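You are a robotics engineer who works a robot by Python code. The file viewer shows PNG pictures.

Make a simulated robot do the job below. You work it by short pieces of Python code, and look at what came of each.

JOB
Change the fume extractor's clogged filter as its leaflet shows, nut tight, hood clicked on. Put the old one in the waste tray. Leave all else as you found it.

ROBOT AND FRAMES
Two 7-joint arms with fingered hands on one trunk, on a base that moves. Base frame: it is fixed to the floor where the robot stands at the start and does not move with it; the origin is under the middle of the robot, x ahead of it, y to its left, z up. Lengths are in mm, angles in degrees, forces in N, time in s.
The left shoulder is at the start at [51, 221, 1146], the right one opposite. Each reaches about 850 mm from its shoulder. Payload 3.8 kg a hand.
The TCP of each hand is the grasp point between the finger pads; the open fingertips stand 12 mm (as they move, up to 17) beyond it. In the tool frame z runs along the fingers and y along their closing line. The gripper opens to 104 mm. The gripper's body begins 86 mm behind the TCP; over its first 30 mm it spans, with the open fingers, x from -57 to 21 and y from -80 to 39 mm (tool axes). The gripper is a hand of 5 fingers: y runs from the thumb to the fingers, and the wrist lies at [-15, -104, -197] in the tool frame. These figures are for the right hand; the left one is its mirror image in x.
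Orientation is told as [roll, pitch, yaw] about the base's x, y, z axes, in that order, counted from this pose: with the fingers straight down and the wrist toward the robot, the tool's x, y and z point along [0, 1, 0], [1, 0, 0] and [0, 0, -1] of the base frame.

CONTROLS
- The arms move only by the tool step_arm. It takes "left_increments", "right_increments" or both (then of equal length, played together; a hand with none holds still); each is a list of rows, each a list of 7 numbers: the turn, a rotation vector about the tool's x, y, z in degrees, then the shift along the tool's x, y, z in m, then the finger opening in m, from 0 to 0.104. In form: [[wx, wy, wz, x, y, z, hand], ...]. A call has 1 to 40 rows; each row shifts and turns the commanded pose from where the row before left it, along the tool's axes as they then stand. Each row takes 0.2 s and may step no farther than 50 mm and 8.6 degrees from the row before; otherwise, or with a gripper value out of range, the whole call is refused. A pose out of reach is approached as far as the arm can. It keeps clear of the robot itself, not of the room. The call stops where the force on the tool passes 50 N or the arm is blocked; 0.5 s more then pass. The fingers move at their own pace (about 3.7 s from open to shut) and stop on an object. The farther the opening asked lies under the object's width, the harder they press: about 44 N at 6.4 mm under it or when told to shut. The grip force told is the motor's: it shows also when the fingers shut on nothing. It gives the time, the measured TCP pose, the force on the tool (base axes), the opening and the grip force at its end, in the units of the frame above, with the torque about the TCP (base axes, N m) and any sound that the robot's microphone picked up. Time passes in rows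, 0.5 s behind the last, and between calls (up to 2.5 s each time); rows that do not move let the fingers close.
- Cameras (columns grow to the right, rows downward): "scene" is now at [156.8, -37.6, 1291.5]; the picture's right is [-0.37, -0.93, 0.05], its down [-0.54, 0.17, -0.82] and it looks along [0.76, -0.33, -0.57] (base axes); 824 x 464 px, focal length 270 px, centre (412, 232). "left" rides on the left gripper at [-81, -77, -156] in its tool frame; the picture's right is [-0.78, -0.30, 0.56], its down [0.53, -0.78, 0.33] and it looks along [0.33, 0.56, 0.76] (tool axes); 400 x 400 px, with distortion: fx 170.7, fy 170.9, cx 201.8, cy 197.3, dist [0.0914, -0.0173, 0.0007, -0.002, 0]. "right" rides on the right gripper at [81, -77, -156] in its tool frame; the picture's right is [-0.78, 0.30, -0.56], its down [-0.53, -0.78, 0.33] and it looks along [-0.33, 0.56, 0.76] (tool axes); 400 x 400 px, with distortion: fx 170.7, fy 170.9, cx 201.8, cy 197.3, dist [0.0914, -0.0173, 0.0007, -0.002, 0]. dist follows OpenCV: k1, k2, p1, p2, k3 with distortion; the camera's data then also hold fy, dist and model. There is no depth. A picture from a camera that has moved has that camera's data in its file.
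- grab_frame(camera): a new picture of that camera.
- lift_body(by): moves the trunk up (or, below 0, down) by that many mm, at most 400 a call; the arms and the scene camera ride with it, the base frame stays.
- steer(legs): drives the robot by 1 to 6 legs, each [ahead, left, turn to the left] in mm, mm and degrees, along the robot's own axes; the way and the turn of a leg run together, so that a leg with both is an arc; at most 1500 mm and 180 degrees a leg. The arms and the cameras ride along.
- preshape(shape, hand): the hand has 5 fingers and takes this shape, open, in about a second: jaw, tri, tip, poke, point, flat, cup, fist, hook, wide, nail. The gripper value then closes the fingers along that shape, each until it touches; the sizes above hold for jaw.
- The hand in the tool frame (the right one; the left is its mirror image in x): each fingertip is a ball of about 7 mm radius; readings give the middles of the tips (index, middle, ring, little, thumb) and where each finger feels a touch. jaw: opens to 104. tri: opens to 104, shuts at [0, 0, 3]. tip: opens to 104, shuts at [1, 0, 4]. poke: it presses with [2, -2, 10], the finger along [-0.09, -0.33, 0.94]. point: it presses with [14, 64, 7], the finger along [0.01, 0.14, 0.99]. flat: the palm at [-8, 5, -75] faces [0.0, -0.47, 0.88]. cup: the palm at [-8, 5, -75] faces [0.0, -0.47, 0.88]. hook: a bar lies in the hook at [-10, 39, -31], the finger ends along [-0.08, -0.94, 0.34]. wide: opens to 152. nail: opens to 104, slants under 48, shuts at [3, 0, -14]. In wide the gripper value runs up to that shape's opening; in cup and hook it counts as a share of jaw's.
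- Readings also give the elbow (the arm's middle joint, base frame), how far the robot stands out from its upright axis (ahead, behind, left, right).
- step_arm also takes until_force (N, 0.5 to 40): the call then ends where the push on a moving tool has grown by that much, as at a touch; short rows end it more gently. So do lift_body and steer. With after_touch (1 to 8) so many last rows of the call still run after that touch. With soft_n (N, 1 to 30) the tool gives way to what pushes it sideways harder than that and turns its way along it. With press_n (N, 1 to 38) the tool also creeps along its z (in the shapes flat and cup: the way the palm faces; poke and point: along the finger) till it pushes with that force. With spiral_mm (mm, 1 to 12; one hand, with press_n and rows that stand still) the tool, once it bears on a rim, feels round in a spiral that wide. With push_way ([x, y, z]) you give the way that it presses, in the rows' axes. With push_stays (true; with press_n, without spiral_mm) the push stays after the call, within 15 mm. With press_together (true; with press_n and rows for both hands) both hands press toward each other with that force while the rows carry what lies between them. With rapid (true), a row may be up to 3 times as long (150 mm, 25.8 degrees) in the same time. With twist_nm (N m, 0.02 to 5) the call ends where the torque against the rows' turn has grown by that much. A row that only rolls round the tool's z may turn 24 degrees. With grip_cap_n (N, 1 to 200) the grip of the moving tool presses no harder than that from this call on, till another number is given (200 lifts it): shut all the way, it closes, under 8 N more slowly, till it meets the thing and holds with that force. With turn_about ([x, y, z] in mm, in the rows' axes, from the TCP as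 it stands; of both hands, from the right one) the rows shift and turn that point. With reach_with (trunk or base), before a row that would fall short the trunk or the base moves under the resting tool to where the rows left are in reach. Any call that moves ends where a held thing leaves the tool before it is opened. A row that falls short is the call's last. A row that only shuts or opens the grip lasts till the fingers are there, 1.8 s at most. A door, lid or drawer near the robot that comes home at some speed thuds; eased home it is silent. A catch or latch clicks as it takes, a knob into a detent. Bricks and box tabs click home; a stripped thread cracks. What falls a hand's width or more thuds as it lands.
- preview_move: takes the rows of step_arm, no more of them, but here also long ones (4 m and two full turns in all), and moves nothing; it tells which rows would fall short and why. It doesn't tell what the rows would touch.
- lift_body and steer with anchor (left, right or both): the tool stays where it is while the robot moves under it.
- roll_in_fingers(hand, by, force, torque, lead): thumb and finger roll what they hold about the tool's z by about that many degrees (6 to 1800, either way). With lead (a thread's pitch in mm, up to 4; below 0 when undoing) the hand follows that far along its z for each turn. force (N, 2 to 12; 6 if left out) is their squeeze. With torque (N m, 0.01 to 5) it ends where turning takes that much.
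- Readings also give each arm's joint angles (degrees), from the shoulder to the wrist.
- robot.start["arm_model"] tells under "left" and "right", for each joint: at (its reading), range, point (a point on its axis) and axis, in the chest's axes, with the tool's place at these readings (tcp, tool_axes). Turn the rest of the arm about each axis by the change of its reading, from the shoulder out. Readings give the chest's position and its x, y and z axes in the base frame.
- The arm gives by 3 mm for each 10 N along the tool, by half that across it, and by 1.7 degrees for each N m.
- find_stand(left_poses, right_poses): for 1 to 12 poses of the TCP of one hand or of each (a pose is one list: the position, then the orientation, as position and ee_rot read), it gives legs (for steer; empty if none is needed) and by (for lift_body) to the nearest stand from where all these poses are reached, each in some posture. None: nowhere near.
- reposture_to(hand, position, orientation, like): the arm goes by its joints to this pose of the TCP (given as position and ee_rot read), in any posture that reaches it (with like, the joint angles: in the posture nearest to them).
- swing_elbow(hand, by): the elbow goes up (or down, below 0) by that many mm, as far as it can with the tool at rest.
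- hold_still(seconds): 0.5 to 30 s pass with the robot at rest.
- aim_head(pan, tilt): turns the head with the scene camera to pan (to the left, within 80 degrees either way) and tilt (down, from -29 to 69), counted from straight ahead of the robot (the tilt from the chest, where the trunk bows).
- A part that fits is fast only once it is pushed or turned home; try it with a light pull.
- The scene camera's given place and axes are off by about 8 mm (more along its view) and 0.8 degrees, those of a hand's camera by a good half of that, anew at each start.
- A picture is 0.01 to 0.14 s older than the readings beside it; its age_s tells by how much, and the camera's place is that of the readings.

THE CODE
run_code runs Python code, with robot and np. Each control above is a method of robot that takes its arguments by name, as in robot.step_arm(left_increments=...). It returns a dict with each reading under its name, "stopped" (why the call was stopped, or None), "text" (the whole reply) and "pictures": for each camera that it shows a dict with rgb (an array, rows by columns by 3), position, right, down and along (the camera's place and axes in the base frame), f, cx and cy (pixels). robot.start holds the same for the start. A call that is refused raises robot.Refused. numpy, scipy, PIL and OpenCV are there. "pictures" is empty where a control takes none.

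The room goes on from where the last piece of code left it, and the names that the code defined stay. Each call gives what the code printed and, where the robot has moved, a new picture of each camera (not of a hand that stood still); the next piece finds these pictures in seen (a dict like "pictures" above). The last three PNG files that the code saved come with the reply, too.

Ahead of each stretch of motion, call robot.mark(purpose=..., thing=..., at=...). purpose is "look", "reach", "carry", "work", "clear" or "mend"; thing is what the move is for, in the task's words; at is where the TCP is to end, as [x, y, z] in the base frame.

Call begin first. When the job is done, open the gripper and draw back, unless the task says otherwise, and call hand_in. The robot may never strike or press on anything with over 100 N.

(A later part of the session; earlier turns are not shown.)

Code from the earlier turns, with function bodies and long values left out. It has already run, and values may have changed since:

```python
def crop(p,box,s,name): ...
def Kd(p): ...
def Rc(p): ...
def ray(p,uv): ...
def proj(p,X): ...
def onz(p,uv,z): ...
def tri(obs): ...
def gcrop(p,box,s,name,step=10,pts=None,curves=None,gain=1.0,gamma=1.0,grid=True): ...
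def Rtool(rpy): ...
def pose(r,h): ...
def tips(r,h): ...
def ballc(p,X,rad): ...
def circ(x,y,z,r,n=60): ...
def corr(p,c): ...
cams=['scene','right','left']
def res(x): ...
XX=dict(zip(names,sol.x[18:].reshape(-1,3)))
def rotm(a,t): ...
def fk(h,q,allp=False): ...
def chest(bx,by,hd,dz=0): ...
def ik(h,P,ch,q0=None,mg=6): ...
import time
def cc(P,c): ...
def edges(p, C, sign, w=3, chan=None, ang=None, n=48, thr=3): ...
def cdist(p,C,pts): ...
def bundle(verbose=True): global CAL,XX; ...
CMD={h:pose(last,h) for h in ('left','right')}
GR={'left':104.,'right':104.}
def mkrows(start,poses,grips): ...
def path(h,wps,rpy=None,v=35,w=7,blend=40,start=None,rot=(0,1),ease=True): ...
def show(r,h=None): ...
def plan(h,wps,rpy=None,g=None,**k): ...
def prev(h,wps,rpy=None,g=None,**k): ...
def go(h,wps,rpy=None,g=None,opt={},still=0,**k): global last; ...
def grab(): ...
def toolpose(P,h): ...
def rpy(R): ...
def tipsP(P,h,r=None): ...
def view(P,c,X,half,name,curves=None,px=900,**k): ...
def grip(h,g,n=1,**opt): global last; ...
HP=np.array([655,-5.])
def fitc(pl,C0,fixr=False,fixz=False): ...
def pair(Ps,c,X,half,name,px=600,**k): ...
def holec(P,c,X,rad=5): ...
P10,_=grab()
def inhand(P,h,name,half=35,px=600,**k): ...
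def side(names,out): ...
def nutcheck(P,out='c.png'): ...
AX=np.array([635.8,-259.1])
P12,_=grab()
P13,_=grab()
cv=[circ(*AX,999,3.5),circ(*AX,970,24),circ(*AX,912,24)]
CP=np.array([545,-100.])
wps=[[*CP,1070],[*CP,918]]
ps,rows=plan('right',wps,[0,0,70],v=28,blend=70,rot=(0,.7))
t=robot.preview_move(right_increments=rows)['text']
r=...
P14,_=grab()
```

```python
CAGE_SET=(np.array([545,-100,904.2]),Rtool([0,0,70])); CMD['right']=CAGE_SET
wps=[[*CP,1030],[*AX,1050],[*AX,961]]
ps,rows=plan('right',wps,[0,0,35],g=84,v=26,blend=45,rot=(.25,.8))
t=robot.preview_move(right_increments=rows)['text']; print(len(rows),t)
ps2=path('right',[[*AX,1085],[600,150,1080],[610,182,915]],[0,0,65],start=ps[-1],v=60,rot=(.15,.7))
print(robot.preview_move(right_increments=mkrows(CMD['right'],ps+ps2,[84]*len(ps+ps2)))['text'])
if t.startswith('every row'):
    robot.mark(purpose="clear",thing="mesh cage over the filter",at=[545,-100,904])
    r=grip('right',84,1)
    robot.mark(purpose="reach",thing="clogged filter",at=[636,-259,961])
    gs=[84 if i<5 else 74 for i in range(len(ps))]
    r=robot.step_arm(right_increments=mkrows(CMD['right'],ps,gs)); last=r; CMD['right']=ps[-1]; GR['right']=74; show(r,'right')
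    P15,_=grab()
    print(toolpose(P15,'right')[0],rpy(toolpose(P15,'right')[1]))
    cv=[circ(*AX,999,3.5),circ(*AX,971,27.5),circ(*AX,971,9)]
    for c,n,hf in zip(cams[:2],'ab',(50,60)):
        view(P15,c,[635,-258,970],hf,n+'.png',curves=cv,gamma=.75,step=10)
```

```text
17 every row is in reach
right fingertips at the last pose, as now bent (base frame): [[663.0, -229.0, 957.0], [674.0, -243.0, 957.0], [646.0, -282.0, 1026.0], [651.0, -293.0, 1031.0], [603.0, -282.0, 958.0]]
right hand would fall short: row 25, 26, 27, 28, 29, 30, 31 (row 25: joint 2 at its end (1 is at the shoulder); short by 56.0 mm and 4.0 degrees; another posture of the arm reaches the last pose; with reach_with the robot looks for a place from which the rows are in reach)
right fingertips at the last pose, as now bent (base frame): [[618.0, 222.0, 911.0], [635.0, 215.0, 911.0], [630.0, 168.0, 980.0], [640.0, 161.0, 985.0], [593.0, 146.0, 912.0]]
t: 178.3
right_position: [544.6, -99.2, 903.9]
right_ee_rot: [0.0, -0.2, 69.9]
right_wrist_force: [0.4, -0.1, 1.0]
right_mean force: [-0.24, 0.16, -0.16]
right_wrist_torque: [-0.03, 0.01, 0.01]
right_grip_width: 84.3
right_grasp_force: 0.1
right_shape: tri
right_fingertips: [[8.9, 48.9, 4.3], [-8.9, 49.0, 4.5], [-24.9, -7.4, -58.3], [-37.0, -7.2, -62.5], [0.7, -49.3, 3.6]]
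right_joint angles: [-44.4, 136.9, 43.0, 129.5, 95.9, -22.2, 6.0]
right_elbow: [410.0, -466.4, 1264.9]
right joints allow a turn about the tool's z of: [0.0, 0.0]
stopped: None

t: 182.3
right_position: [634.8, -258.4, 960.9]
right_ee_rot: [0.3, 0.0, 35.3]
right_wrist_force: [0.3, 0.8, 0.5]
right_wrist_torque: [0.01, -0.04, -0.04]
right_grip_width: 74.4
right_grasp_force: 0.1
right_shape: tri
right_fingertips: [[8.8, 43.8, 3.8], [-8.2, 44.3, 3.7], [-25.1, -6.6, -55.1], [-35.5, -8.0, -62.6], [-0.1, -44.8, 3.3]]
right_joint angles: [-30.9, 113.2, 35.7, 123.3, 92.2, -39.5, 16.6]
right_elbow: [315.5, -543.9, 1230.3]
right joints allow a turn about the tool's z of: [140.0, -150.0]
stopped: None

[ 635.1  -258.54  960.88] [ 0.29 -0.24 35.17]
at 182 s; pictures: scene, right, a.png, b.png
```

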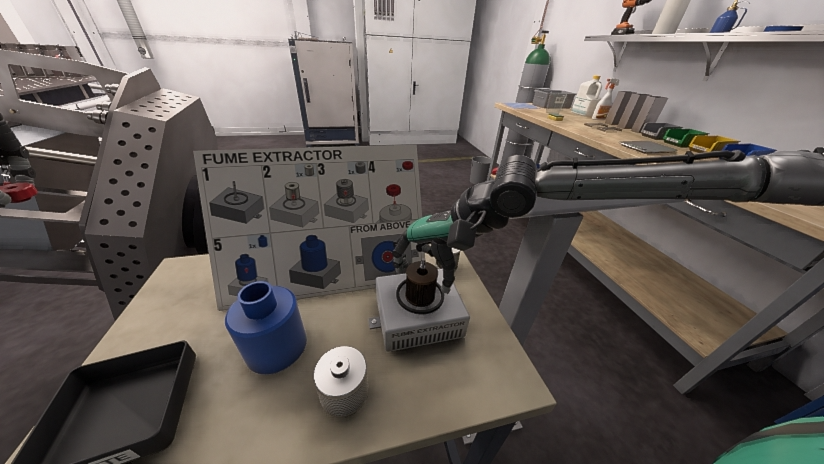

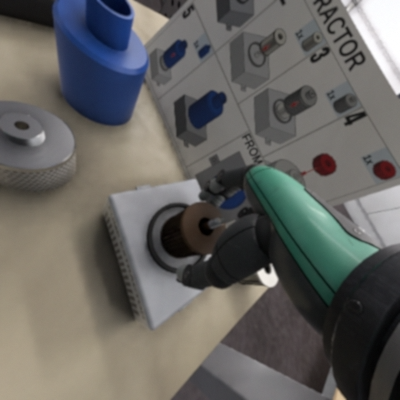

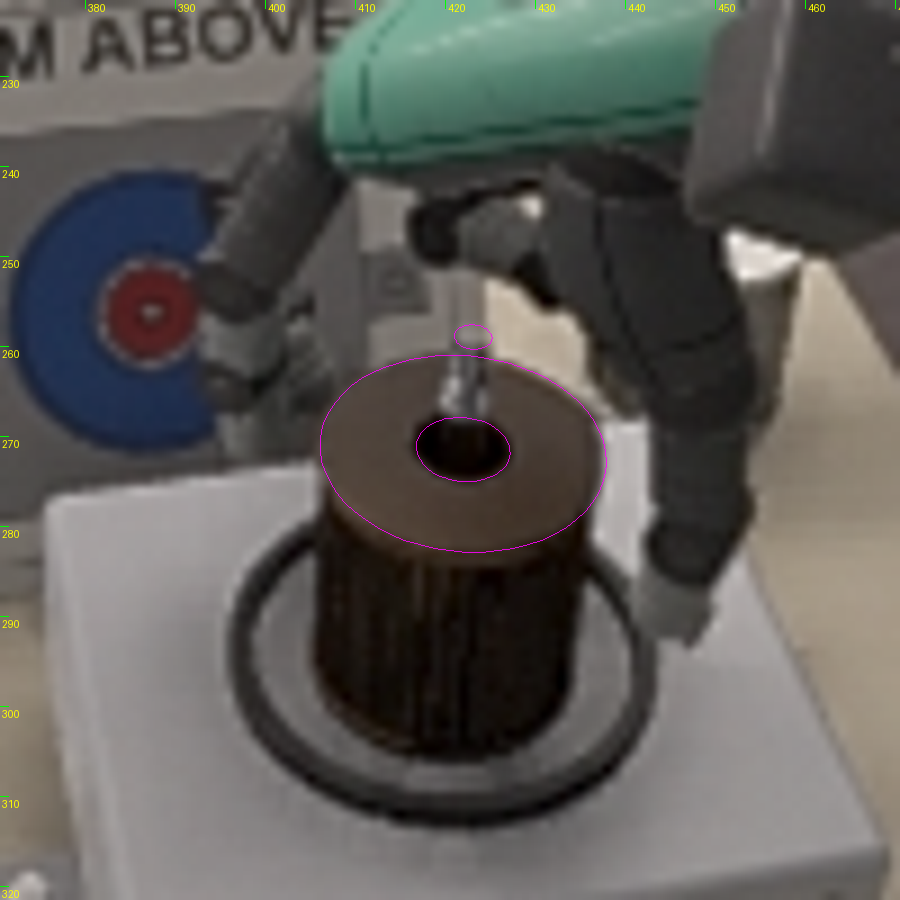

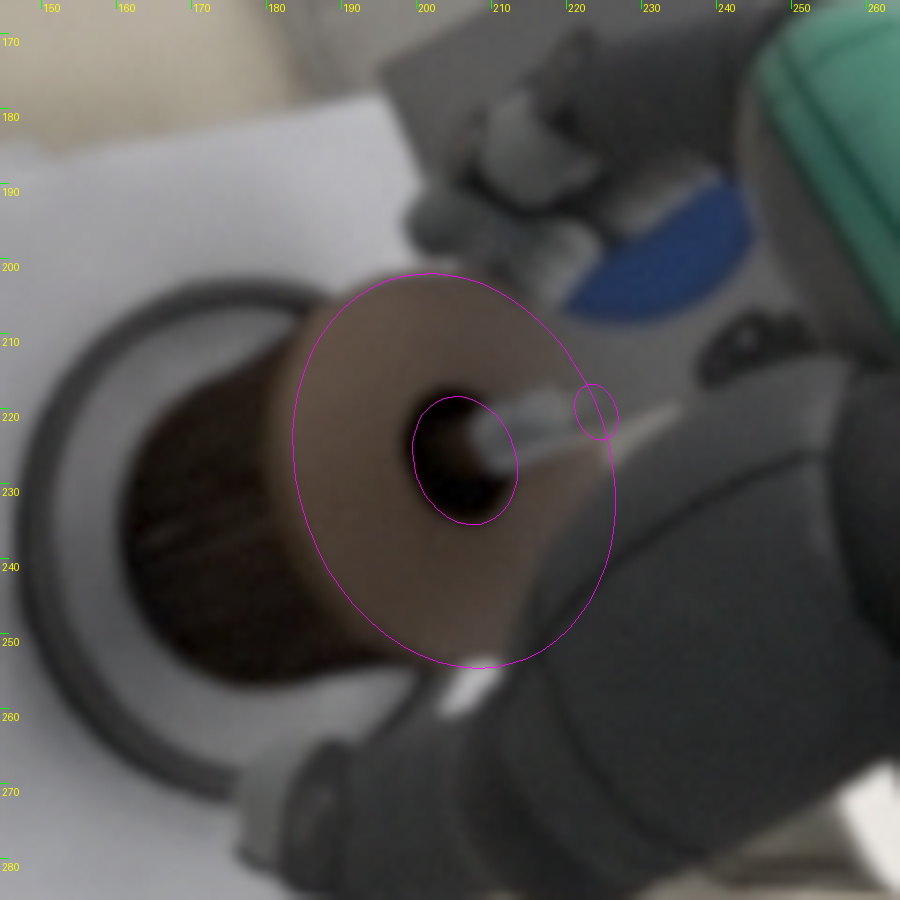

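```python
r=grip('right',0,1,grip_cap_n=12)
P16,_=grab(); FIL_GRASP=CMD['right']; FIL_R=r
robot.mark(purpose="carry",thing="clogged filter",at=[612,185,903])
ps=path('right',[[*AX,985]],v=8,ease=False); ps+=path('right',[[*AX,1095]],v=20,start=ps[-1])
r=robot.step_arm(right_increments=mkrows(CMD['right'],ps,[0]*len(ps))); last=r; CMD['right']=ps[-1]; show(r,'right')
P17,_=grab()
ch=(np.array(r['chest position']),np.array(r['chest axes']).T)
qa=np.array(r['right_joint angles'])
def fkw(h,q):
    p,R,pts=fk(h,q,True); return ch[0]+ch[1]@p,ch[1]@R,ch[0]+pts@ch[1].T
print(fkw('right',qa)[0])
for tgt in ([608,175,1070,0,0,60],):
  for q0 in ([95,0,-70,85,70,-75,30],[110,10,-95,85,95,-60,30],[80,-10,-50,85,50,-90,30]):
    qb,e=ik('right',tgt,ch,np.array(q0,float)); print(tgt,qb,e)
    for u in np.linspace(0,1,9):
        p,R,pts=fkw('right',qa+(qb-qa)*u); print('  ',p.round(),rpy(R).round(),'elbow',pts[3].round(),'wrist',pts[5].round())
cv=[circ(*AX,999,3.5),circ(*AX,911,9)]
for c,n,hf in zip(cams[:2],'ab',(65,70)):
    view(P17,c,[635,-258,1010],hf,n+'.png',curves=cv,gamma=.75,step=10)
nutcheck(P17)
```

```text
t: 184.2
right_position: [635.3, -258.2, 961.1]
right_ee_rot: [0.3, -0.1, 35.3]
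right_wrist_force: [0.6, 0.8, 0.1]
right_mean force: [0.59, 0.42, 0.12]
right_wrist_torque: [0.0, -0.05, -0.01]
right_grip_width: 47.5
right_grasp_force: 12.4
right_shape: tri
right_fingertips: [[9.1, 31.9, 4.5], [-8.1, 31.1, 4.0], [-25.0, -7.3, -60.3], [-36.1, -6.2, -65.7], [1.2, -32.2, 2.6]]
right_touch: [[8.6, 26.8, 4.0], [-6.8, 27.1, 3.2], -, -, [0.3, -27.2, 2.9]]
right_joint angles: [-30.9, 113.2, 35.7, 123.3, 92.2, -39.5, 16.6]
right_elbow: [314.7, -541.7, 1230.9]
right joints allow a turn about the tool's z of: [140.0, -150.0]
stopped: None

t: 187.0
right_position: [636.9, -259.7, 1095.2]
right_ee_rot: [0.3, 0.0, 35.3]
right_wrist_force: [-0.2, -0.1, -1.4]
right_wrist_torque: [0.01, 0.02, -0.03]
right_grip_width: 47.5
right_grasp_force: 11.9
right_shape: tri
right_fingertips: [[8.5, 31.0, 3.9], [-8.1, 31.1, 4.0], [-24.7, -4.6, -65.5], [-36.9, -4.8, -71.1], [1.2, -32.2, 2.6]]
right_touch: [[8.3, 25.4, 3.8], [-6.4, 26.8, 4.1], -, -, [0.7, -27.3, 3.3]]
right_joint angles: [-19.5, 115.7, 45.0, 116.5, 111.5, -55.6, 9.1]
right_elbow: [299.7, -533.3, 1265.4]
right joints allow a turn about the tool's z of: [120.0, -120.0]
stopped: None

[ 635.31 -259.99 1093.7 ]
[608, 175, 1070, 0, 0, 60] [100.34  -4.76 -71.67  78.21  74.16 -73.96  22.86] 0.004283544387750038
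   [ 635. -260. 1094.] [ 0. -0. 35.] elbow [ 301. -535. 1264.] wrist [ 559. -333. 1291.]
   [ 656. -363. 1103.] [ 8. -7. 19.] elbow [ 255. -566. 1207.] wrist [ 551. -444. 1283.]
   [ 668. -413. 1076.] [20. -9.  8.] elbow [ 244. -573. 1132.] wrist [ 550. -513. 1237.]
   [ 692. -392. 1036.] [32. -8.  5.] elbow [ 272. -557. 1062.] wrist [ 578. -521. 1178.]
   [ 724. -305. 1014.] [41. -7. 11.] elbow [ 330. -518. 1016.] wrist [ 630. -464. 1140.]
   [ 739. -173. 1024.] [42. -7. 22.] elbow [ 402. -460. 1008.] wrist [ 681. -352. 1146.]
   [ 718.  -31. 1053.] [36. -7. 36.] elbow [ 466. -388. 1038.] wrist [ 695. -207. 1189.]
   [ 665.   92. 1073.] [21. -5. 50.] elbow [ 502. -309. 1096.] wrist [ 654.  -55. 1241.]
   [ 608.  175. 1070.] [ 0.  0. 60.] elbow [ 502. -229. 1166.] wrist [ 569.   77. 1267.]
[608, 175, 1070, 0, 0, 60] [116.68  -2.04 -89.52  78.21  93.66 -59.22  24.57] 0.00017105822546307651
   [ 635. -260. 1094.] [ 0. -0. 35.] elbow [ 301. -535. 1264.] wrist [ 559. -333. 1291.]
   [ 656. -356. 1108.] [10. -8. 19.] elbow [ 253. -565. 1209.] wrist [ 550. -445. 1284.]
   [ 672. -394. 1089.] [ 25. -11.   8.] elbow [ 245. -573. 1135.] wrist [ 551. -510. 1238.]
   [ 700. -360. 1064.] [ 39. -11.   6.] elbow [ 279. -558. 1070.] wrist [ 585. -509. 1184.]
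   [ 729. -260. 1061.] [ 48. -12.  12.] elbow [ 345. -520. 1034.] wrist [ 640. -441. 1158.]
   [ 732. -121. 1083.] [ 49. -12.  25.] elbow [ 420. -463. 1041.] wrist [ 684. -319. 1176.]
   [ 694.   18. 1105.] [ 40. -12.  40.] elbow [ 479. -394. 1089.] wrist [ 684. -173. 1222.]
   [ 639.  123. 1100.] [23. -7. 53.] elbow [ 505. -318. 1162.] wrist [ 637.  -33. 1261.]
   [ 608.  175. 1070.] [ 0. -0. 60.] elbow [ 490. -241. 1238.] wrist [ 569.   77. 1267.]
[608, 175, 1070, 0, 0, 60] [ 84.23 -13.03 -53.73  78.22  53.34 -88.41  15.69] 0.004645525595627338
   [ 635. -260. 1094.] [ 0. -0. 35.] elbow [ 301. -535. 1264.] wrist [ 559. -333. 1291.]
   [ 656. -373. 1098.] [ 6. -6. 19.] elbow [ 255. -567. 1201.] wrist [ 551. -445. 1281.]
   [ 663. -434. 1060.] [15. -7.  9.] elbow [ 242. -573. 1122.] wrist [ 547. -518. 1231.]
   [ 682. -424. 1003.] [26. -5.  5.] elbow [ 264. -553. 1045.] wrist [ 571. -533. 1164.]
   [ 713. -344.  963.] [33. -3.  9.] elbow [ 317. -508.  989.] wrist [ 621. -482. 1113.]
   [ 736. -216.  960.] [36. -3. 20.] elbow [ 384. -443.  969.] wrist [ 675. -374. 1106.]
   [729. -68. 991.] [31. -3. 34.] elbow [ 446. -364.  985.] wrist [ 700. -227. 1146.]
   [ 682.   68. 1035.] [19. -3. 48.] elbow [ 485. -277. 1033.] wrist [ 666.  -68. 1212.]
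   [ 608.  175. 1070.] [ 0.  0. 60.] elbow [ 489. -192. 1095.] wrist [ 569.   77. 1267.]
at 187 s; pictures: scene, right, a.png, b.png, c.png
```

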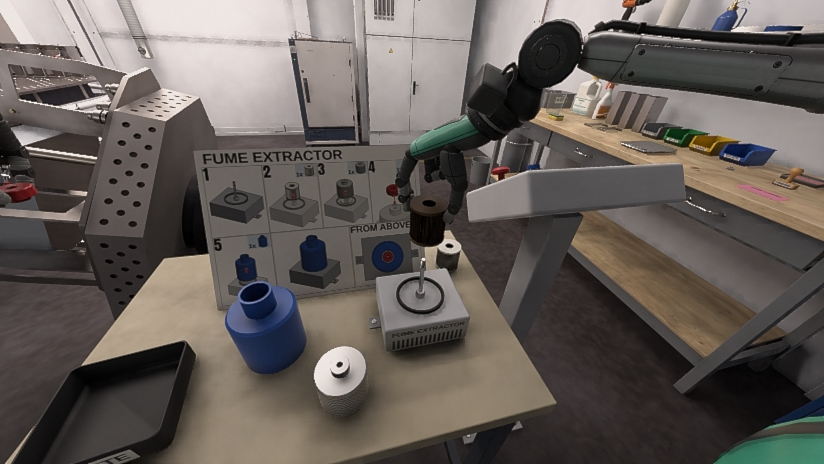

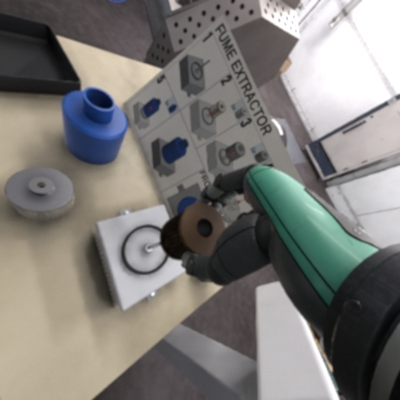

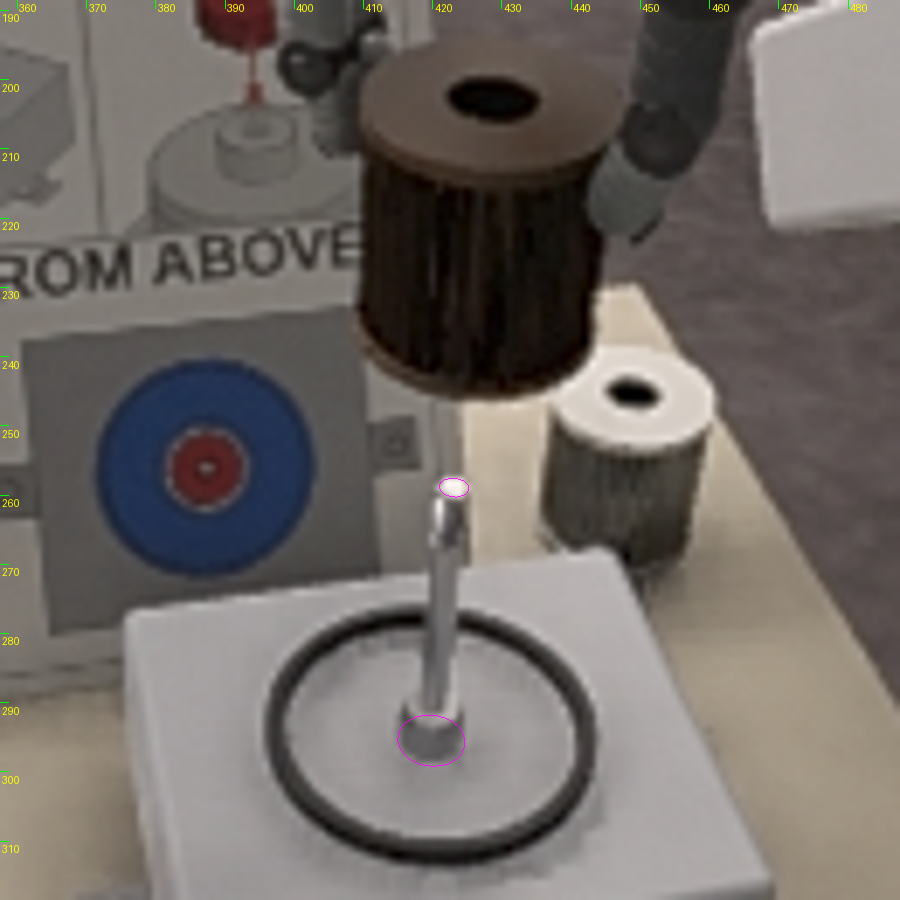

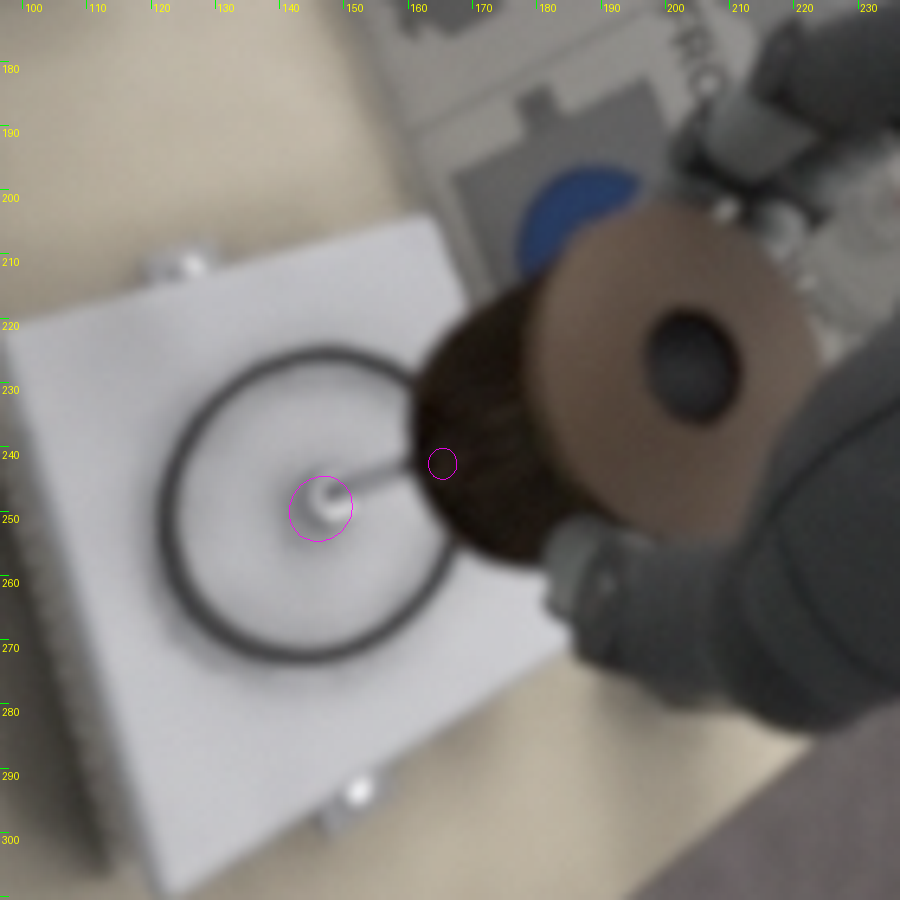

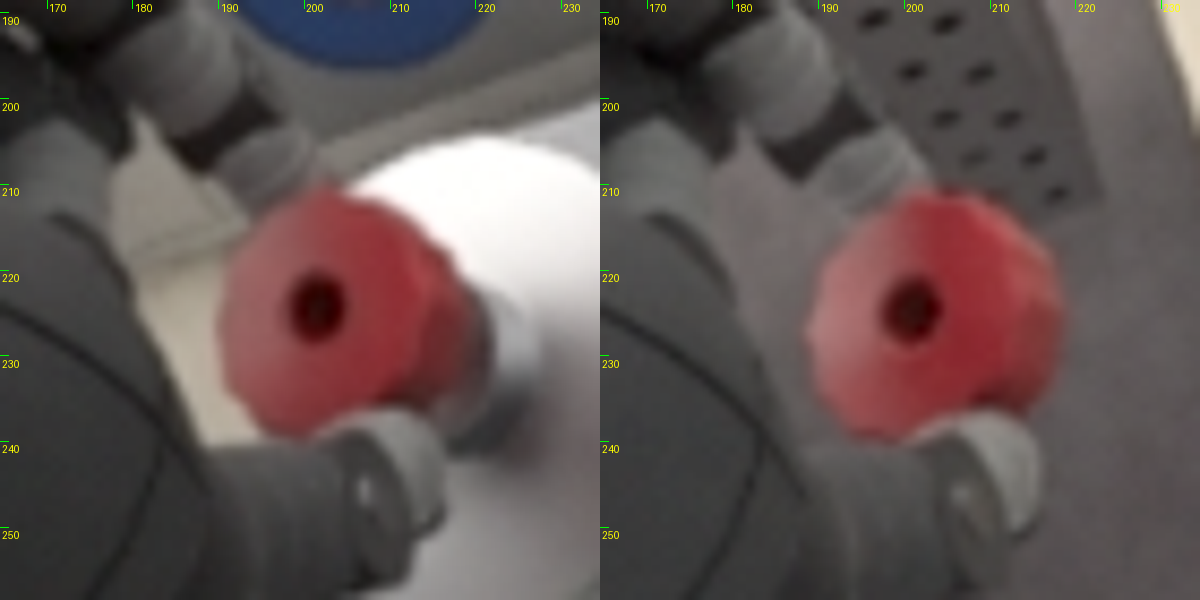

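```python
LP=np.array([XX[k] for k in XX if k.startswith('leaf')]); lc=LP.mean(0); ln=np.linalg.svd(LP-lc)[2][2]; ln*=-np.sign(ln[0]); print(lc,ln)
t=np.linspace(0,2*np.pi,12,endpoint=False)
FILP=np.r_[np.c_[28*np.cos(t),28*np.sin(t),np.full(12,51)],np.c_[28*np.cos(t),28*np.sin(t),np.full(12,-10)]]
HANDP=np.array([[x,y,z] for x in (-58,24) for y in (-68,58) for z in (-129,-30)]+[[x,y,11] for x in (-18,18) for y in (-45,48)]+[[81,-77,-130],[105,-77,-156]],float)
def cyld(Q,c,rad,top):
    dr=np.hypot(Q[:,0]-c[0],Q[:,1]-c[1])-rad; dz=Q[:,2]-top
    return np.hypot(np.clip(dr,0,None),np.clip(dz,0,None)).min()
def evalp(qa,qb):
    o=[]
    for u in np.linspace(0,1,25):
        p,R,pts=fkw('right',qa+(qb-qa)*u); Q=p+np.r_[FILP,HANDP]@R.T
        o.append([((Q-lc)@ln).min(),cyld(Q,AX,4,1000),cyld(Q,HP,22,991),cyld(Q,HP,48,958),Q[:,2].min(),p[1],-np.degrees(np.arccos(min(1,-R[2,2])))])
    return np.min(o,axis=0).round()
for z in (1080,1110):
  for yaw in (45,60,75):
    for q0 in ([105,0,-80,80,80,-70,25],[120,0,-95,80,100,-55,25],[135,10,-110,80,118,-45,20]):
        qb,e=ik('right',[600,170,z,0,0,yaw],ch,np.array(q0,float)); print(z,yaw,qb.round(),round(e,1),'elbow',fkw('right',qb)[2][3].round(),evalp(qa,qb))
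print('tray',[onz(cc(P10,'scene'),uv,890).round() for uv in [(186,341),(72,369),(163,434)]],[onz(cc(P14,'right'),uv,890).round() for uv in [(200,53),(250,88),(252,132),(196,99)]])
```

```text
[ 817.08 -165.55  994.26] [-0.86  0.12  0.5 ]
1080 45 [110.  -4. -80.  82.  75. -74.  44.] 0.0 elbow [ 497. -234. 1210.] [  19.   49.   41.   66.  984. -402.  -47.]
1080 45 [127.  -3. -97.  82.  94. -58.  46.] 0.0 elbow [ 469. -237. 1283.] [  45.   49.   89.  116. 1028. -383.  -56.]
1080 45 [ 131.   -3. -100.   82.   98.  -55.   45.] 0.0 elbow [ 462. -234. 1296.] [  50.   49.  100.  127. 1029. -379.  -57.]
1080 60 [107.  -2. -77.  80.  81. -70.  25.] 0.0 elbow [ 500. -241. 1196.] [  16.   49.   40.   65.  984. -403.  -46.]
1080 60 [122.  -1. -94.  80. 100. -56.  25.] 0.0 elbow [ 481. -247. 1263.] [  40.   49.   81.  108. 1023. -386.  -53.]
1080 60 [ 131.   -2. -103.   80.  111.  -49.   22.] 0.0 elbow [ 462. -241. 1297.] [  54.   49.  105.  129. 1029. -375.  -57.]
1080 75 [103.  -3. -73.  76.  88. -70.   5.] 0.0 elbow [ 502. -238. 1181.] [  11.   49.   36.   60.  977. -409.  -44.]
1080 75 [116.  -1. -89.  76. 106. -58.   3.] 0.0 elbow [ 491. -247. 1237.] [  32.   49.   66.   94. 1011. -393.  -50.]
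1080 75 [124.  -1. -97.  76. 116. -52.   0.] 0.0 elbow [ 479. -245. 1267.] [  44.   49.   85.  113. 1026. -384.  -54.]
1110 45 [113.  -4. -77.  80.  78. -76.  42.] 0.0 elbow [ 492. -230. 1224.] [  24.   49.   66.   91. 1000. -405.  -48.]
1110 45 [128.  -3. -94.  80.  96. -62.  43.] 0.0 elbow [ 465. -235. 1290.] [  49.   49.  106.  133. 1037. -387.  -56.]
1110 45 [ 135.   -4. -100.   80.  105.  -56.   42.] 0.0 elbow [ 450. -232. 1313.] [  58.   49.  123.  147. 1043. -379.  -59.]
1110 60 [110.  -3. -75.  78.  84. -72.  24.] 0.0 elbow [ 497. -236. 1210.] [  21.   49.   64.   89.  999. -406.  -47.]
1110 60 [124.  -1. -91.  78. 102. -59.  23.] 0.0 elbow [ 476. -244. 1273.] [  45.   49.  101.  127. 1033. -389.  -53.]
1110 60 [129.  -2. -96.  78. 108. -55.  22.] 0.0 elbow [ 467. -243. 1290.] [  51.   49.  110.  137. 1041. -384.  -55.]
1110 75 [106.  -4. -71.  73.  90. -73.   4.] 0.0 elbow [ 499. -232. 1195.] [  15.   49.   59.   84.  992. -413.  -45.]
1110 75 [118.  -2. -86.  73. 107. -62.   2.] 0.0 elbow [ 486. -243. 1248.] [  36.   49.   87.  114. 1022. -397.  -51.]
1110 75 [126.  -2. -95.  73. 119. -56.  -1.] 0.0 elbow [ 472. -242. 1279.] [  49.   49.  105.  132. 1036. -387.  -55.]
tray [array([682., 119., 890.]), array([682., 254., 890.]), array([547., 111., 890.])] [array([551., 248., 890.]), array([696., 271., 890.]), array([681., 126., 890.]), array([544., 120., 890.])]
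at 187 s; pictures: none, as the robot has not moved
```

```python
def trial(segs):
    ps=[]; s=CMD['right']
    for wps,o in segs:
        ps+=path('right',wps,o,v=30,start=s,ease=False); s=ps[-1]
    return len(ps),robot.preview_move(right_increments=mkrows(CMD['right'],ps,[0]*len(ps)))['text'].split('\n')[0][:200]
T=[608,180,1060]
for segs in ([([T],[0,0,35])],[([T],[0,0,60])],[([T],[0,0,85])],
             [([[560,-250,1080]],[0,0,60]),([T],[0,0,60])],
             [([[520,-280,1070]],[0,0,60]),([T],[0,0,60])],
             [([[500,-200,1060]],[0,0,90]),([T],[0,0,60])]):
    print(segs,trial(segs))
```

```text
[([[608, 180, 1060]], [0, 0, 35])] (15, 'right hand would fall short: row 9, 10, 11, 12, 13, 14, 15 (row 9: joint 2 at its end (1 is at the shoulder); short by 29.0 mm and 0.0 degrees; another posture of the arm reaches the last pose; with r')
[([[608, 180, 1060]], [0, 0, 60])] (15, 'right hand would fall short: row 9, 10, 11, 12, 13, 14, 15 (row 9: joint 2 at its end (1 is at the shoulder); short by 21.0 mm and 1.0 degrees; another posture of the arm reaches the last pose; with r')
[([[608, 180, 1060]], [0, 0, 85])] (15, 'right hand would fall short: row 9, 10, 11, 12, 13, 14, 15 (row 9: joint 2 at its end (1 is at the shoulder); short by 18.0 mm and 2.0 degrees; another posture of the arm reaches the last pose; with r')
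[([[560, -250, 1080]], [0, 0, 60]), ([[608, 180, 1060]], [0, 0, 60])] (19, 'right hand would fall short: row 13, 14, 15, 16, 17, 18, 19 (row 13: joint 2 at its end (1 is at the shoulder); short by 11.0 mm and 0.0 degrees; another posture of the arm reaches the last pose; with')
[([[520, -280, 1070]], [0, 0, 60]), ([[608, 180, 1060]], [0, 0, 60])] (21, 'right hand would fall short: row 15, 16, 17, 18, 19, 20, 21 (row 15: joint 2 at its end (1 is at the shoulder); short by 5.0 mm and 0.0 degrees; another posture of the arm reaches the last pose; with ')
[([[500, -200, 1060]], [0, 0, 90]), ([[608, 180, 1060]], [0, 0, 60])] (22, 'right hand would fall short: row 16, 17, 18, 19, 20, 21, 22 (row 16: joint 2 at its end (1 is at the shoulder); short by 10.0 mm and 0.0 degrees; another posture of the arm reaches the last pose; with')
at 187 s; pictures: scene
```

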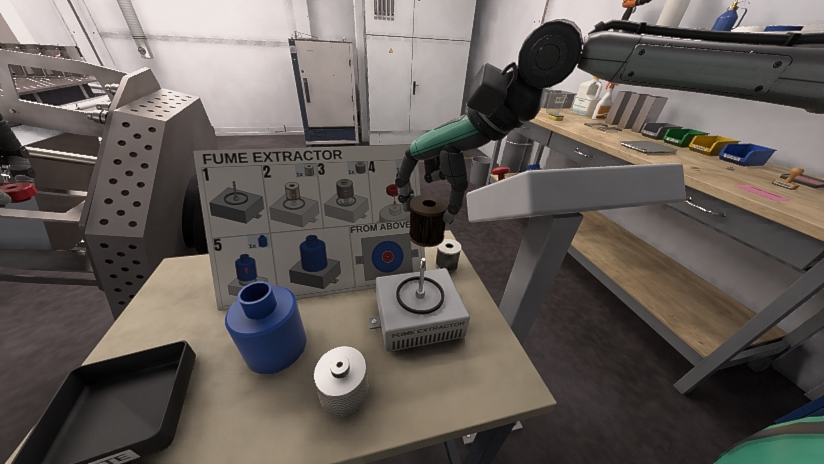

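```python
for tgt in ([590,120,1110,0,0,55],[580,50,1110,0,0,55],[570,0,1110,0,0,55],[580,-80,1110,0,0,50],[545,0,1120,0,0,60]):
    for q0 in ([105,15,-80,100,80,-70,25],[120,15,-95,100,100,-55,25],[135,20,-110,100,118,-45,20]):
        qb,e=ik('right',tgt,ch,np.array(q0,float)); print(tgt,qb.round(),round(e,1),'elbow',fkw('right',qb)[2][3].round(),evalp(qa,qb))
```

```text
[590, 120, 1110, 0, 0, 55] [111.   7. -76.  91.  83. -74.  33.] 0.0 elbow [ 499. -287. 1215.] [  55.   42.   71.   99. 1013. -387.  -42.]
[590, 120, 1110, 0, 0, 55] [127.   8. -93.  91. 100. -59.  32.] 0.0 elbow [ 472. -295. 1285.] [  76.   49.  109.  120. 1043. -372.  -49.]
[590, 120, 1110, 0, 0, 55] [ 139.    6. -105.   91.  115.  -48.   28.] 0.0 elbow [ 440. -286. 1333.] [  91.   49.  114.  120. 1043. -360.  -55.]
[580, 50, 1110, 0, 0, 55] [109.  20. -74. 104.  86. -75.  32.] 0.0 elbow [ 491. -355. 1207.] [  89.   34.   75.  102. 1023. -370.  -36.]
[580, 50, 1110, 0, 0, 55] [127.  22. -92. 104.  99. -60.  32.] 0.0 elbow [ 462. -365. 1279.] [ 105.   49.   80.  102. 1043. -357.  -42.]
[580, 50, 1110, 0, 0, 55] [ 142.   20. -107.  104.  113.  -48.   27.] 0.0 elbow [ 426. -355. 1335.] [ 118.   49.   80.  102. 1043. -346.  -48.]
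[570, 0, 1110, 0, 0, 55] [108.  30. -72. 112.  88. -76.  31.] 0.0 elbow [ 476. -402. 1200.] [ 112.   32.   77.  101. 1028. -359.  -31.]
[570, 0, 1110, 0, 0, 55] [128.  32. -92. 112. 101. -60.  30.] 0.0 elbow [ 443. -412. 1274.] [ 124.   49.   77.  101. 1043. -348.  -37.]
[570, 0, 1110, 0, 0, 55] [ 142.   30. -107.  112.  112.  -49.   26.] 0.0 elbow [ 411. -404. 1325.] [ 132.   49.   77.  101. 1043. -339.  -42.]
[580, -80, 1110, 0, 0, 50] [107.  44. -70. 119.  91. -77.  28.] 0.0 elbow [ 439. -465. 1190.] [ 131.   38.   88.  105. 1033. -354.  -24.]
[580, -80, 1110, 0, 0, 50] [128.  47. -92. 119. 102. -63.  26.] 0.0 elbow [ 408. -473. 1255.] [ 137.   49.   88.  105. 1043. -346.  -29.]
[580, -80, 1110, 0, 0, 50] [ 146.   44. -112.  119.  112.  -52.   22.] 0.0 elbow [ 376. -464. 1308.] [ 139.   49.   88.  105. 1043. -338.  -35.]
[545, 0, 1120, 0, 0, 60] [108.  30. -70. 115.  92. -76.  29.] 0.0 elbow [ 474. -405. 1202.] [ 124.   42.   97.  116. 1037. -353.  -31.]
[545, 0, 1120, 0, 0, 60] [128.  33. -89. 115. 104. -61.  26.] 0.0 elbow [ 440. -418. 1274.] [ 136.   49.   98.  116. 1043. -343.  -36.]
[545, 0, 1120, 0, 0, 60] [ 143.   32. -104.  115.  116.  -50.   22.] 0.0 elbow [ 406. -412. 1325.] [ 139.   49.   98.  116. 1043. -335.  -41.]
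at 187 s; pictures: none, as the robot has not moved
```

```python
qb,e=ik('right',[580,40,1110,0,0,55],ch,np.array([121,23,-86,106,96,-64,32.])); print(qb,e,evalp(qa,qb))
try:
    r=robot.reposture_to(hand='right',position=[580,40,1110],orientation=[0,0,55],like=[float(x) for x in qb]); last=r; show(r)
    CMD['right']=pose(r,'right')
    prev('right',[[612,185,1075],[612,185,905]],[0,0,62],v=28,blend=70)
except robot.Refused as ex: print('refused',ex)
```

```text
[121.4   24.08 -86.25 105.48  95.5  -64.43  31.82] 3.7093430529543983e-06 [ 104.   49.   78.  102. 1042. -360.  -39.]
refused it found no way there; nothing moved
at 187 s; pictures: scene
```

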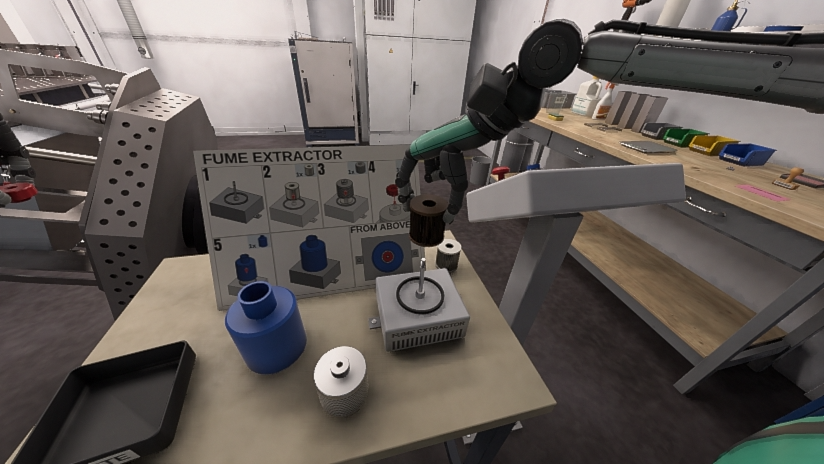

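```python
done=False
for tgt,q0 in (([585,-80,1110,0,0,50],[122,46,-86,119,99,-67,27]),([590,-160,1105,0,0,45],[125,58,-92,122,101,-66,22]),([600,-220,1100,0,0,40],[135,66,-105,122,104,-63,18])):
    qb,e=ik('right',tgt,ch,np.array(q0,float)); print(tgt,qb,e,evalp(qa,qb))
    try:
        r=robot.reposture_to(hand='right',position=tgt[:3],orientation=tgt[3:],like=[float(x) for x in qb]); last=r; show(r)
        CMD['right']=pose(r,'right'); done=True
        prev('right',[[612,185,1075],[612,185,905]],[0,0,62],v=28,blend=70)
        break
    except robot.Refused as ex: print('refused',ex)
```

```text
[585, -80, 1110, 0, 0, 50] [121.74  46.17 -86.17 117.91  98.67 -66.7   26.5 ] 8.881423545008246e-06 [ 133.   49.   86.  104. 1043. -349.  -28.]
refused it found no way there; nothing moved
[590, -160, 1105, 0, 0, 45] [125.92  60.36 -91.21 122.43 101.58 -66.8   20.84] 2.1234766629389464e-05 [ 139.   48.  134.  133. 1043. -351.  -21.]
refused it found no way there; nothing moved
[600, -220, 1100, 0, 0, 40] [ 136.8    68.78 -104.1   122.69  103.98  -65.33   15.77] 3.118801977994418e-05 [ 139.   44.  179.  170. 1039. -361.  -18.]
refused it found no way there; nothing moved
at 187 s; pictures: scene
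```

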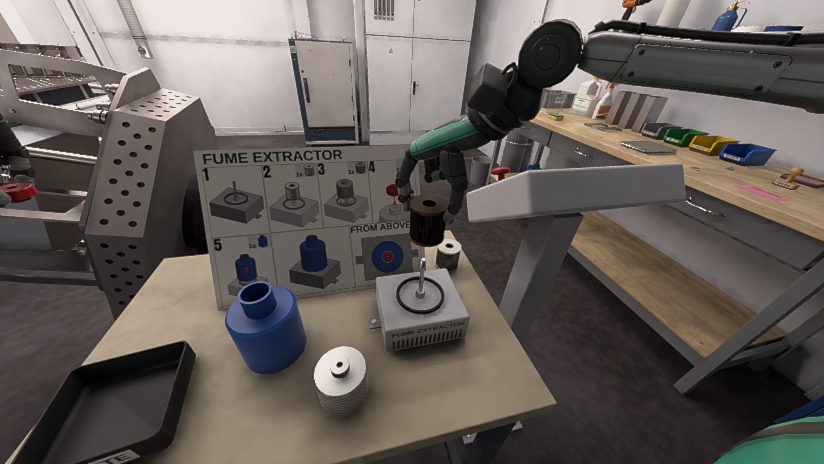

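```python
def dev(qa,qb):
    pa,Ra,_=fkw('right',qa); pb,Rb,_=fkw('right',qb); o=[]
    for u in np.linspace(0,1,13):
        p,R,pts=fkw('right',qa+(qb-qa)*u); o.append([np.linalg.norm(p-(pa+(pb-pa)*u)),np.degrees(np.arccos(min(1,-R[2,2]))),min(pa[2],pb[2])-p[2]])
    return np.max(o,axis=0).round()
cands=[]
for tgt in ([580,-200,1140,0,0,45],[560,-230,1130,0,0,45],[560,-160,1140,0,0,55],[580,-100,1150,0,0,50],[590,20,1150,0,0,55]):
    for q1 in (40,60,80,100,120):
        qb,e=ik('right',tgt,ch,np.array([q1,70,30-q1,122,100,-75,22.]))
        print(tgt,qb.round(),round(e,1),dev(qa,qb),evalp(qa,qb)); cands.append((tgt,qb,e))
```

```text
[580, -200, 1140, 0, 0, 45] [  76.   46.  -27.  121.   86. -103.   18.] 0.0 [134.  12.   0.] [ 139.   48.  187.  187. 1039. -369.  -12.]
[580, -200, 1140, 0, 0, 45] [ 84.  54. -38. 121.  92. -94.  18.] 0.0 [126.  13.   0.] [ 139.   49.  187.  187. 1043. -362.  -13.]
[580, -200, 1140, 0, 0, 45] [ 94.  60. -49. 121.  97. -88.  18.] 0.0 [122.  14.   0.] [ 139.   49.  187.  187. 1043. -358.  -14.]
[580, -200, 1140, 0, 0, 45] [108.  64. -65. 121. 102. -80.  17.] 0.0 [119.  15.   0.] [ 139.   49.  187.  187. 1043. -356.  -15.]
[580, -200, 1140, 0, 0, 45] [125.  66. -83. 121. 107. -74.  15.] 0.0 [116.  18.   0.] [ 139.   49.  187.  187. 1043. -356.  -18.]
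[560, -230, 1130, 0, 0, 45] [ 72.  56. -24. 126.  92. -99.  16.] 0.0 [109.   9.   0.] [ 139.   48.  212.  199. 1043. -356.   -9.]
[560, -230, 1130, 0, 0, 45] [ 79.  62. -32. 126.  96. -92.  16.] 0.0 [105.   9.   0.] [ 139.   48.  212.  199. 1043. -352.   -9.]
[560, -230, 1130, 0, 0, 45] [ 90.  68. -45. 126. 101. -86.  15.] 0.0 [103.  10.   0.] [ 139.   48.  212.  199. 1043. -350.  -10.]
[560, -230, 1130, 0, 0, 45] [106.  72. -64. 126. 105. -80.  13.] 0.0 [104.  12.   0.] [ 139.   48.  212.  199. 1043. -352.  -12.]
[560, -230, 1130, 0, 0, 45] [125.  74. -83. 126. 108. -75.  12.] 0.0 [105.  14.   0.] [ 139.   49.  212.  199. 1043. -354.  -14.]
[560, -160, 1140, 0, 0, 55] [  80.   43.  -33.  122.   91. -100.   16.] 0.0 [138.  15.   0.] [ 139.   48.  164.  168. 1038. -359.  -15.]
[560, -160, 1140, 0, 0, 55] [ 86.  49. -39. 122.  95. -94.  16.] 0.0 [132.  16.   0.] [ 139.   49.  164.  168. 1043. -355.  -16.]
[560, -160, 1140, 0, 0, 55] [ 95.  54. -50. 122. 100. -87.  15.] 0.0 [127.  16.   0.] [ 139.   49.  164.  168. 1043. -351.  -16.]
[560, -160, 1140, 0, 0, 55] [108.  59. -65. 122. 105. -79.  13.] 0.0 [123.  18.   0.] [ 139.   49.  164.  168. 1043. -348.  -18.]
[560, -160, 1140, 0, 0, 55] [123.  61. -82. 122. 110. -72.  11.] 0.0 [120.  20.   0.] [ 139.   49.  164.  168. 1043. -346.  -20.]
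[580, -100, 1150, 0, 0, 50] [ 89.  34. -42. 116.  83. -99.  25.] 0.0 [170.  21.   6.] [ 133.   41.  129.  146. 1030. -370.  -21.]
[580, -100, 1150, 0, 0, 50] [ 93.  37. -48. 116.  87. -94.  25.] 0.0 [165.  21.   0.] [ 136.   47.  129.  147. 1037. -366.  -21.]
[580, -100, 1150, 0, 0, 50] [101.  42. -57. 116.  92. -87.  25.] 0.0 [157.  23.   0.] [ 139.   49.  129.  148. 1043. -361.  -23.]
[580, -100, 1150, 0, 0, 50] [112.  46. -69. 116.  98. -79.  25.] 0.0 [149.  25.   0.] [ 139.   49.  129.  148. 1043. -356.  -25.]
[580, -100, 1150, 0, 0, 50] [125.  48. -83. 116. 104. -71.  23.] 0.0 [142.  27.   0.] [ 139.   49.  129.  148. 1043. -351.  -27.]
[590, 20, 1150, 0, 0, 55] [ 99.  18. -57. 102.  80. -90.  27.] 0.0 [224.  31.  16.] [  89.   31.   95.  121. 1020. -384.  -31.]
[590, 20, 1150, 0, 0, 55] [106.  21. -64. 102.  86. -83.  27.] 0.0 [214.  33.   2.] [  96.   45.  103.  130. 1033. -378.  -33.]
[590, 20, 1150, 0, 0, 55] [108.  22. -66. 102.  88. -82.  27.] 0.0 [212.  34.   0.] [  98.   47.  105.  132. 1035. -376.  -34.]
[590, 20, 1150, 0, 0, 55] [115.  24. -74. 102.  93. -76.  27.] 0.0 [202.  36.   0.] [ 104.   49.  110.  140. 1043. -370.  -36.]
[590, 20, 1150, 0, 0, 55] [124.  26. -84. 102. 101. -68.  26.] 0.0 [191.  39.   0.] [ 112.   49.  110.  141. 1043. -363.  -39.]
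at 187 s; pictures: none, as the robot has not moved
```

```python
done=False
for i in (16,11,2,7,5):
    tgt,qb,e=cands[i]; t0=time.time()
    try:
        r=robot.reposture_to(hand='right',position=tgt[:3],orientation=tgt[3:],like=[float(x) for x in qb]); last=r; print(tgt,qb); show(r)
        CMD['right']=pose(r,'right'); done=True
        prev('right',[[612,185,1075],[612,185,905]],[0,0,62],v=28,blend=70)
        break
    except robot.Refused as ex: print(tgt,'refused',ex,time.time()-t0)
```

```text
[580, -100, 1150, 0, 0, 50] refused it found no way there; nothing moved 0.6801209449768066
[560, -160, 1140, 0, 0, 55] refused it found no way there; nothing moved 0.5634207725524902
[580, -200, 1140, 0, 0, 45] refused it found no way there; nothing moved 0.565274715423584
[560, -230, 1130, 0, 0, 45] refused it found no way there; nothing moved 0.3654332160949707
[560, -230, 1130, 0, 0, 45] refused it found no way there; nothing moved 0.3598484992980957
at 187 s; pictures: scene
```

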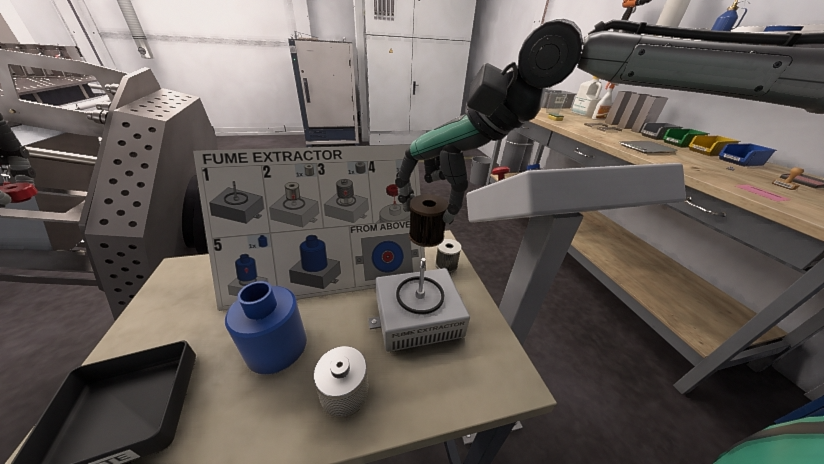

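```python
r=go('right',[[565,-195,1130]],[0,0,50],v=28)
qa=np.array(r['right_joint angles'])
for tgt,q0 in (([585,-20,1120,0,0,55],[120,35,-82,112,98,-68,28]),([570,-90,1130,0,0,55],[115,48,-75,118,100,-72,22]),([565,-160,1130,0,0,52],[100,55,-55,122,100,-85,16])):
    qb,e=ik('right',tgt,ch,np.array(q0,float)); ev=evalp(qa,qb); print(tgt,qb,e,ev,dev(qa,qb))
    if ev[:4].min()<45: continue
    try:
        r=robot.reposture_to(hand='right',position=tgt[:3],orientation=tgt[3:],like=[float(x) for x in qb]); last=r; show(r)
        CMD['right']=pose(r,'right'); done=True
        prev('right',[[612,185,1075],[612,185,905]],[0,0,62],v=28,blend=70)
        break
    except robot.Refused as ex: print('refused',ex)
```

```text
t: 188.6
right_position: [565.6, -194.6, 1127.9]
right_ee_rot: [-0.2, -0.1, 49.9]
right_wrist_force: [-0.4, 0.7, -1.1]
right_wrist_torque: [-0.01, 0.02, -0.01]
right_grip_width: 47.5
right_grasp_force: 11.9
right_shape: tri
right_fingertips: [[8.5, 31.0, 3.9], [-8.1, 31.1, 4.0], [-24.7, -4.6, -65.5], [-36.9, -4.8, -71.1], [1.2, -32.2, 2.6]]
right_touch: [[7.3, 26.0, 4.0], [-6.3, 26.6, 4.1], -, -, [0.4, -26.6, 2.5]]
right_joint angles: [-15.8, 117.1, 52.3, 124.0, 122.2, -58.5, 3.8]
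right_elbow: [293.1, -529.8, 1280.5]
right joints allow a turn about the tool's z of: [110.0, -120.0]
stopped: None

[585, -20, 1120, 0, 0, 55] [119.16  34.64 -82.62 110.61  97.73 -67.74  26.11] 2.285956868651317e-05 [ 169.   87.   81.  111. 1069. -307.  -33.] [176.  33.   0.]
refused it found no way there; nothing moved
[570, -90, 1130, 0, 0, 55] [114.98  47.45 -75.22 118.07 100.8  -73.06  20.88] 1.4245093923283135e-05 [ 191.   89.  113.  129. 1078. -304.  -25.] [149.  25.   0.]
refused it found no way there; nothing moved
[565, -160, 1130, 0, 0, 52] [ 98.23  56.54 -55.64 122.66  98.71 -83.13  17.11] 3.0104107363713784e-05 [ 200.   81.  157.  159. 1072. -310.  -16.] [129.  16.   1.]
refused it found no way there; nothing moved
at 189 s; pictures: scene, right
```

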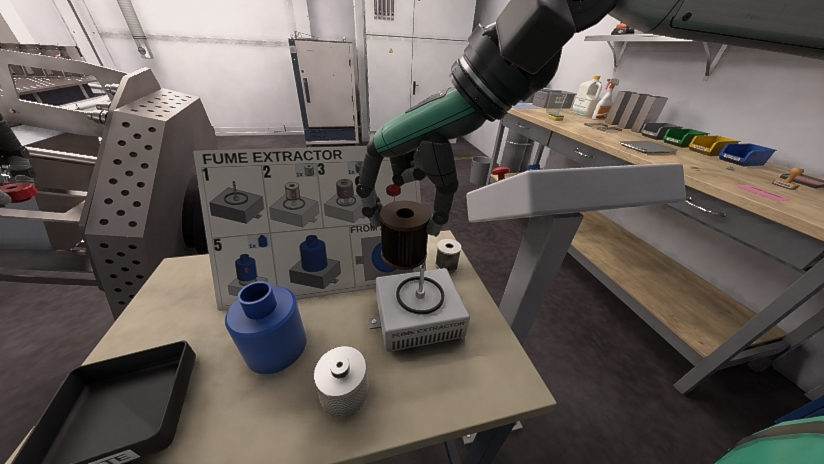

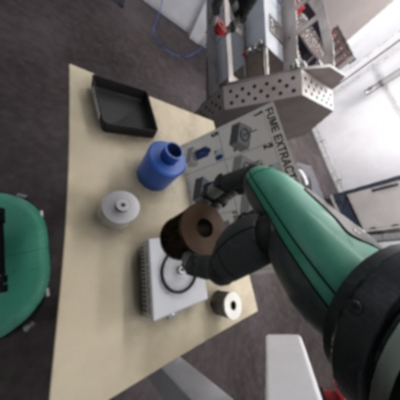

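```python
P18,_=grab()
gcrop(P18['right'],(40,0,330,170),4.5,'a.png',step=20,gamma=.7,grid=False)
gcrop(P18['left'],(0,0,400,400),3,'b.png',step=50,gamma=.7,grid=False)
print('cable',[onz(cc(P18,'right'),uv,0).round() for uv in [(157,20),(165,46),(200,57)]])
print('fender',tri([(cc(P18,'right'),(222,85)),(cc(P18,'left'),(140,29))]),tri([(cc(P18,'right'),(222,85)),(cc(P18,'scene'),(115,121))]))
for dy in (300,330,360):
    prev('right',[[610,183-dy,1100],[610,183-dy,900]],[0,0,50],v=28,blend=70)
```

```text
cable [array([1631., 2463.,    0.]), array([1631., 2080.,    0.]), array([2219., 2225.,    0.])]
fender (array([ 757.8,  128.6, 1181.3]), [89.1, 89.1]) (array([ 636.4,   13.1, 1196.5]), [40.1, 40.1])
13 every row is in reach
right fingertips at the last pose, as now bent (base frame): [[622.0, -87.0, 896.0], [636.0, -99.0, 896.0], [625.0, -137.0, 965.0], [634.0, -145.0, 971.0], [589.0, -141.0, 897.0]]
12 every row is in reach
right fingertips at the last pose, as now bent (base frame): [[622.0, -117.0, 896.0], [636.0, -129.0, 896.0], [625.0, -167.0, 965.0], [634.0, -175.0, 971.0], [589.0, -171.0, 897.0]]
12 every row is in reach
right fingertips at the last pose, as now bent (base frame): [[622.0, -147.0, 896.0], [636.0, -159.0, 895.0], [625.0, -197.0, 964.0], [634.0, -205.0, 970.0], [589.0, -201.0, 897.0]]
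at 189 s; pictures: scene, a.png, b.png
```

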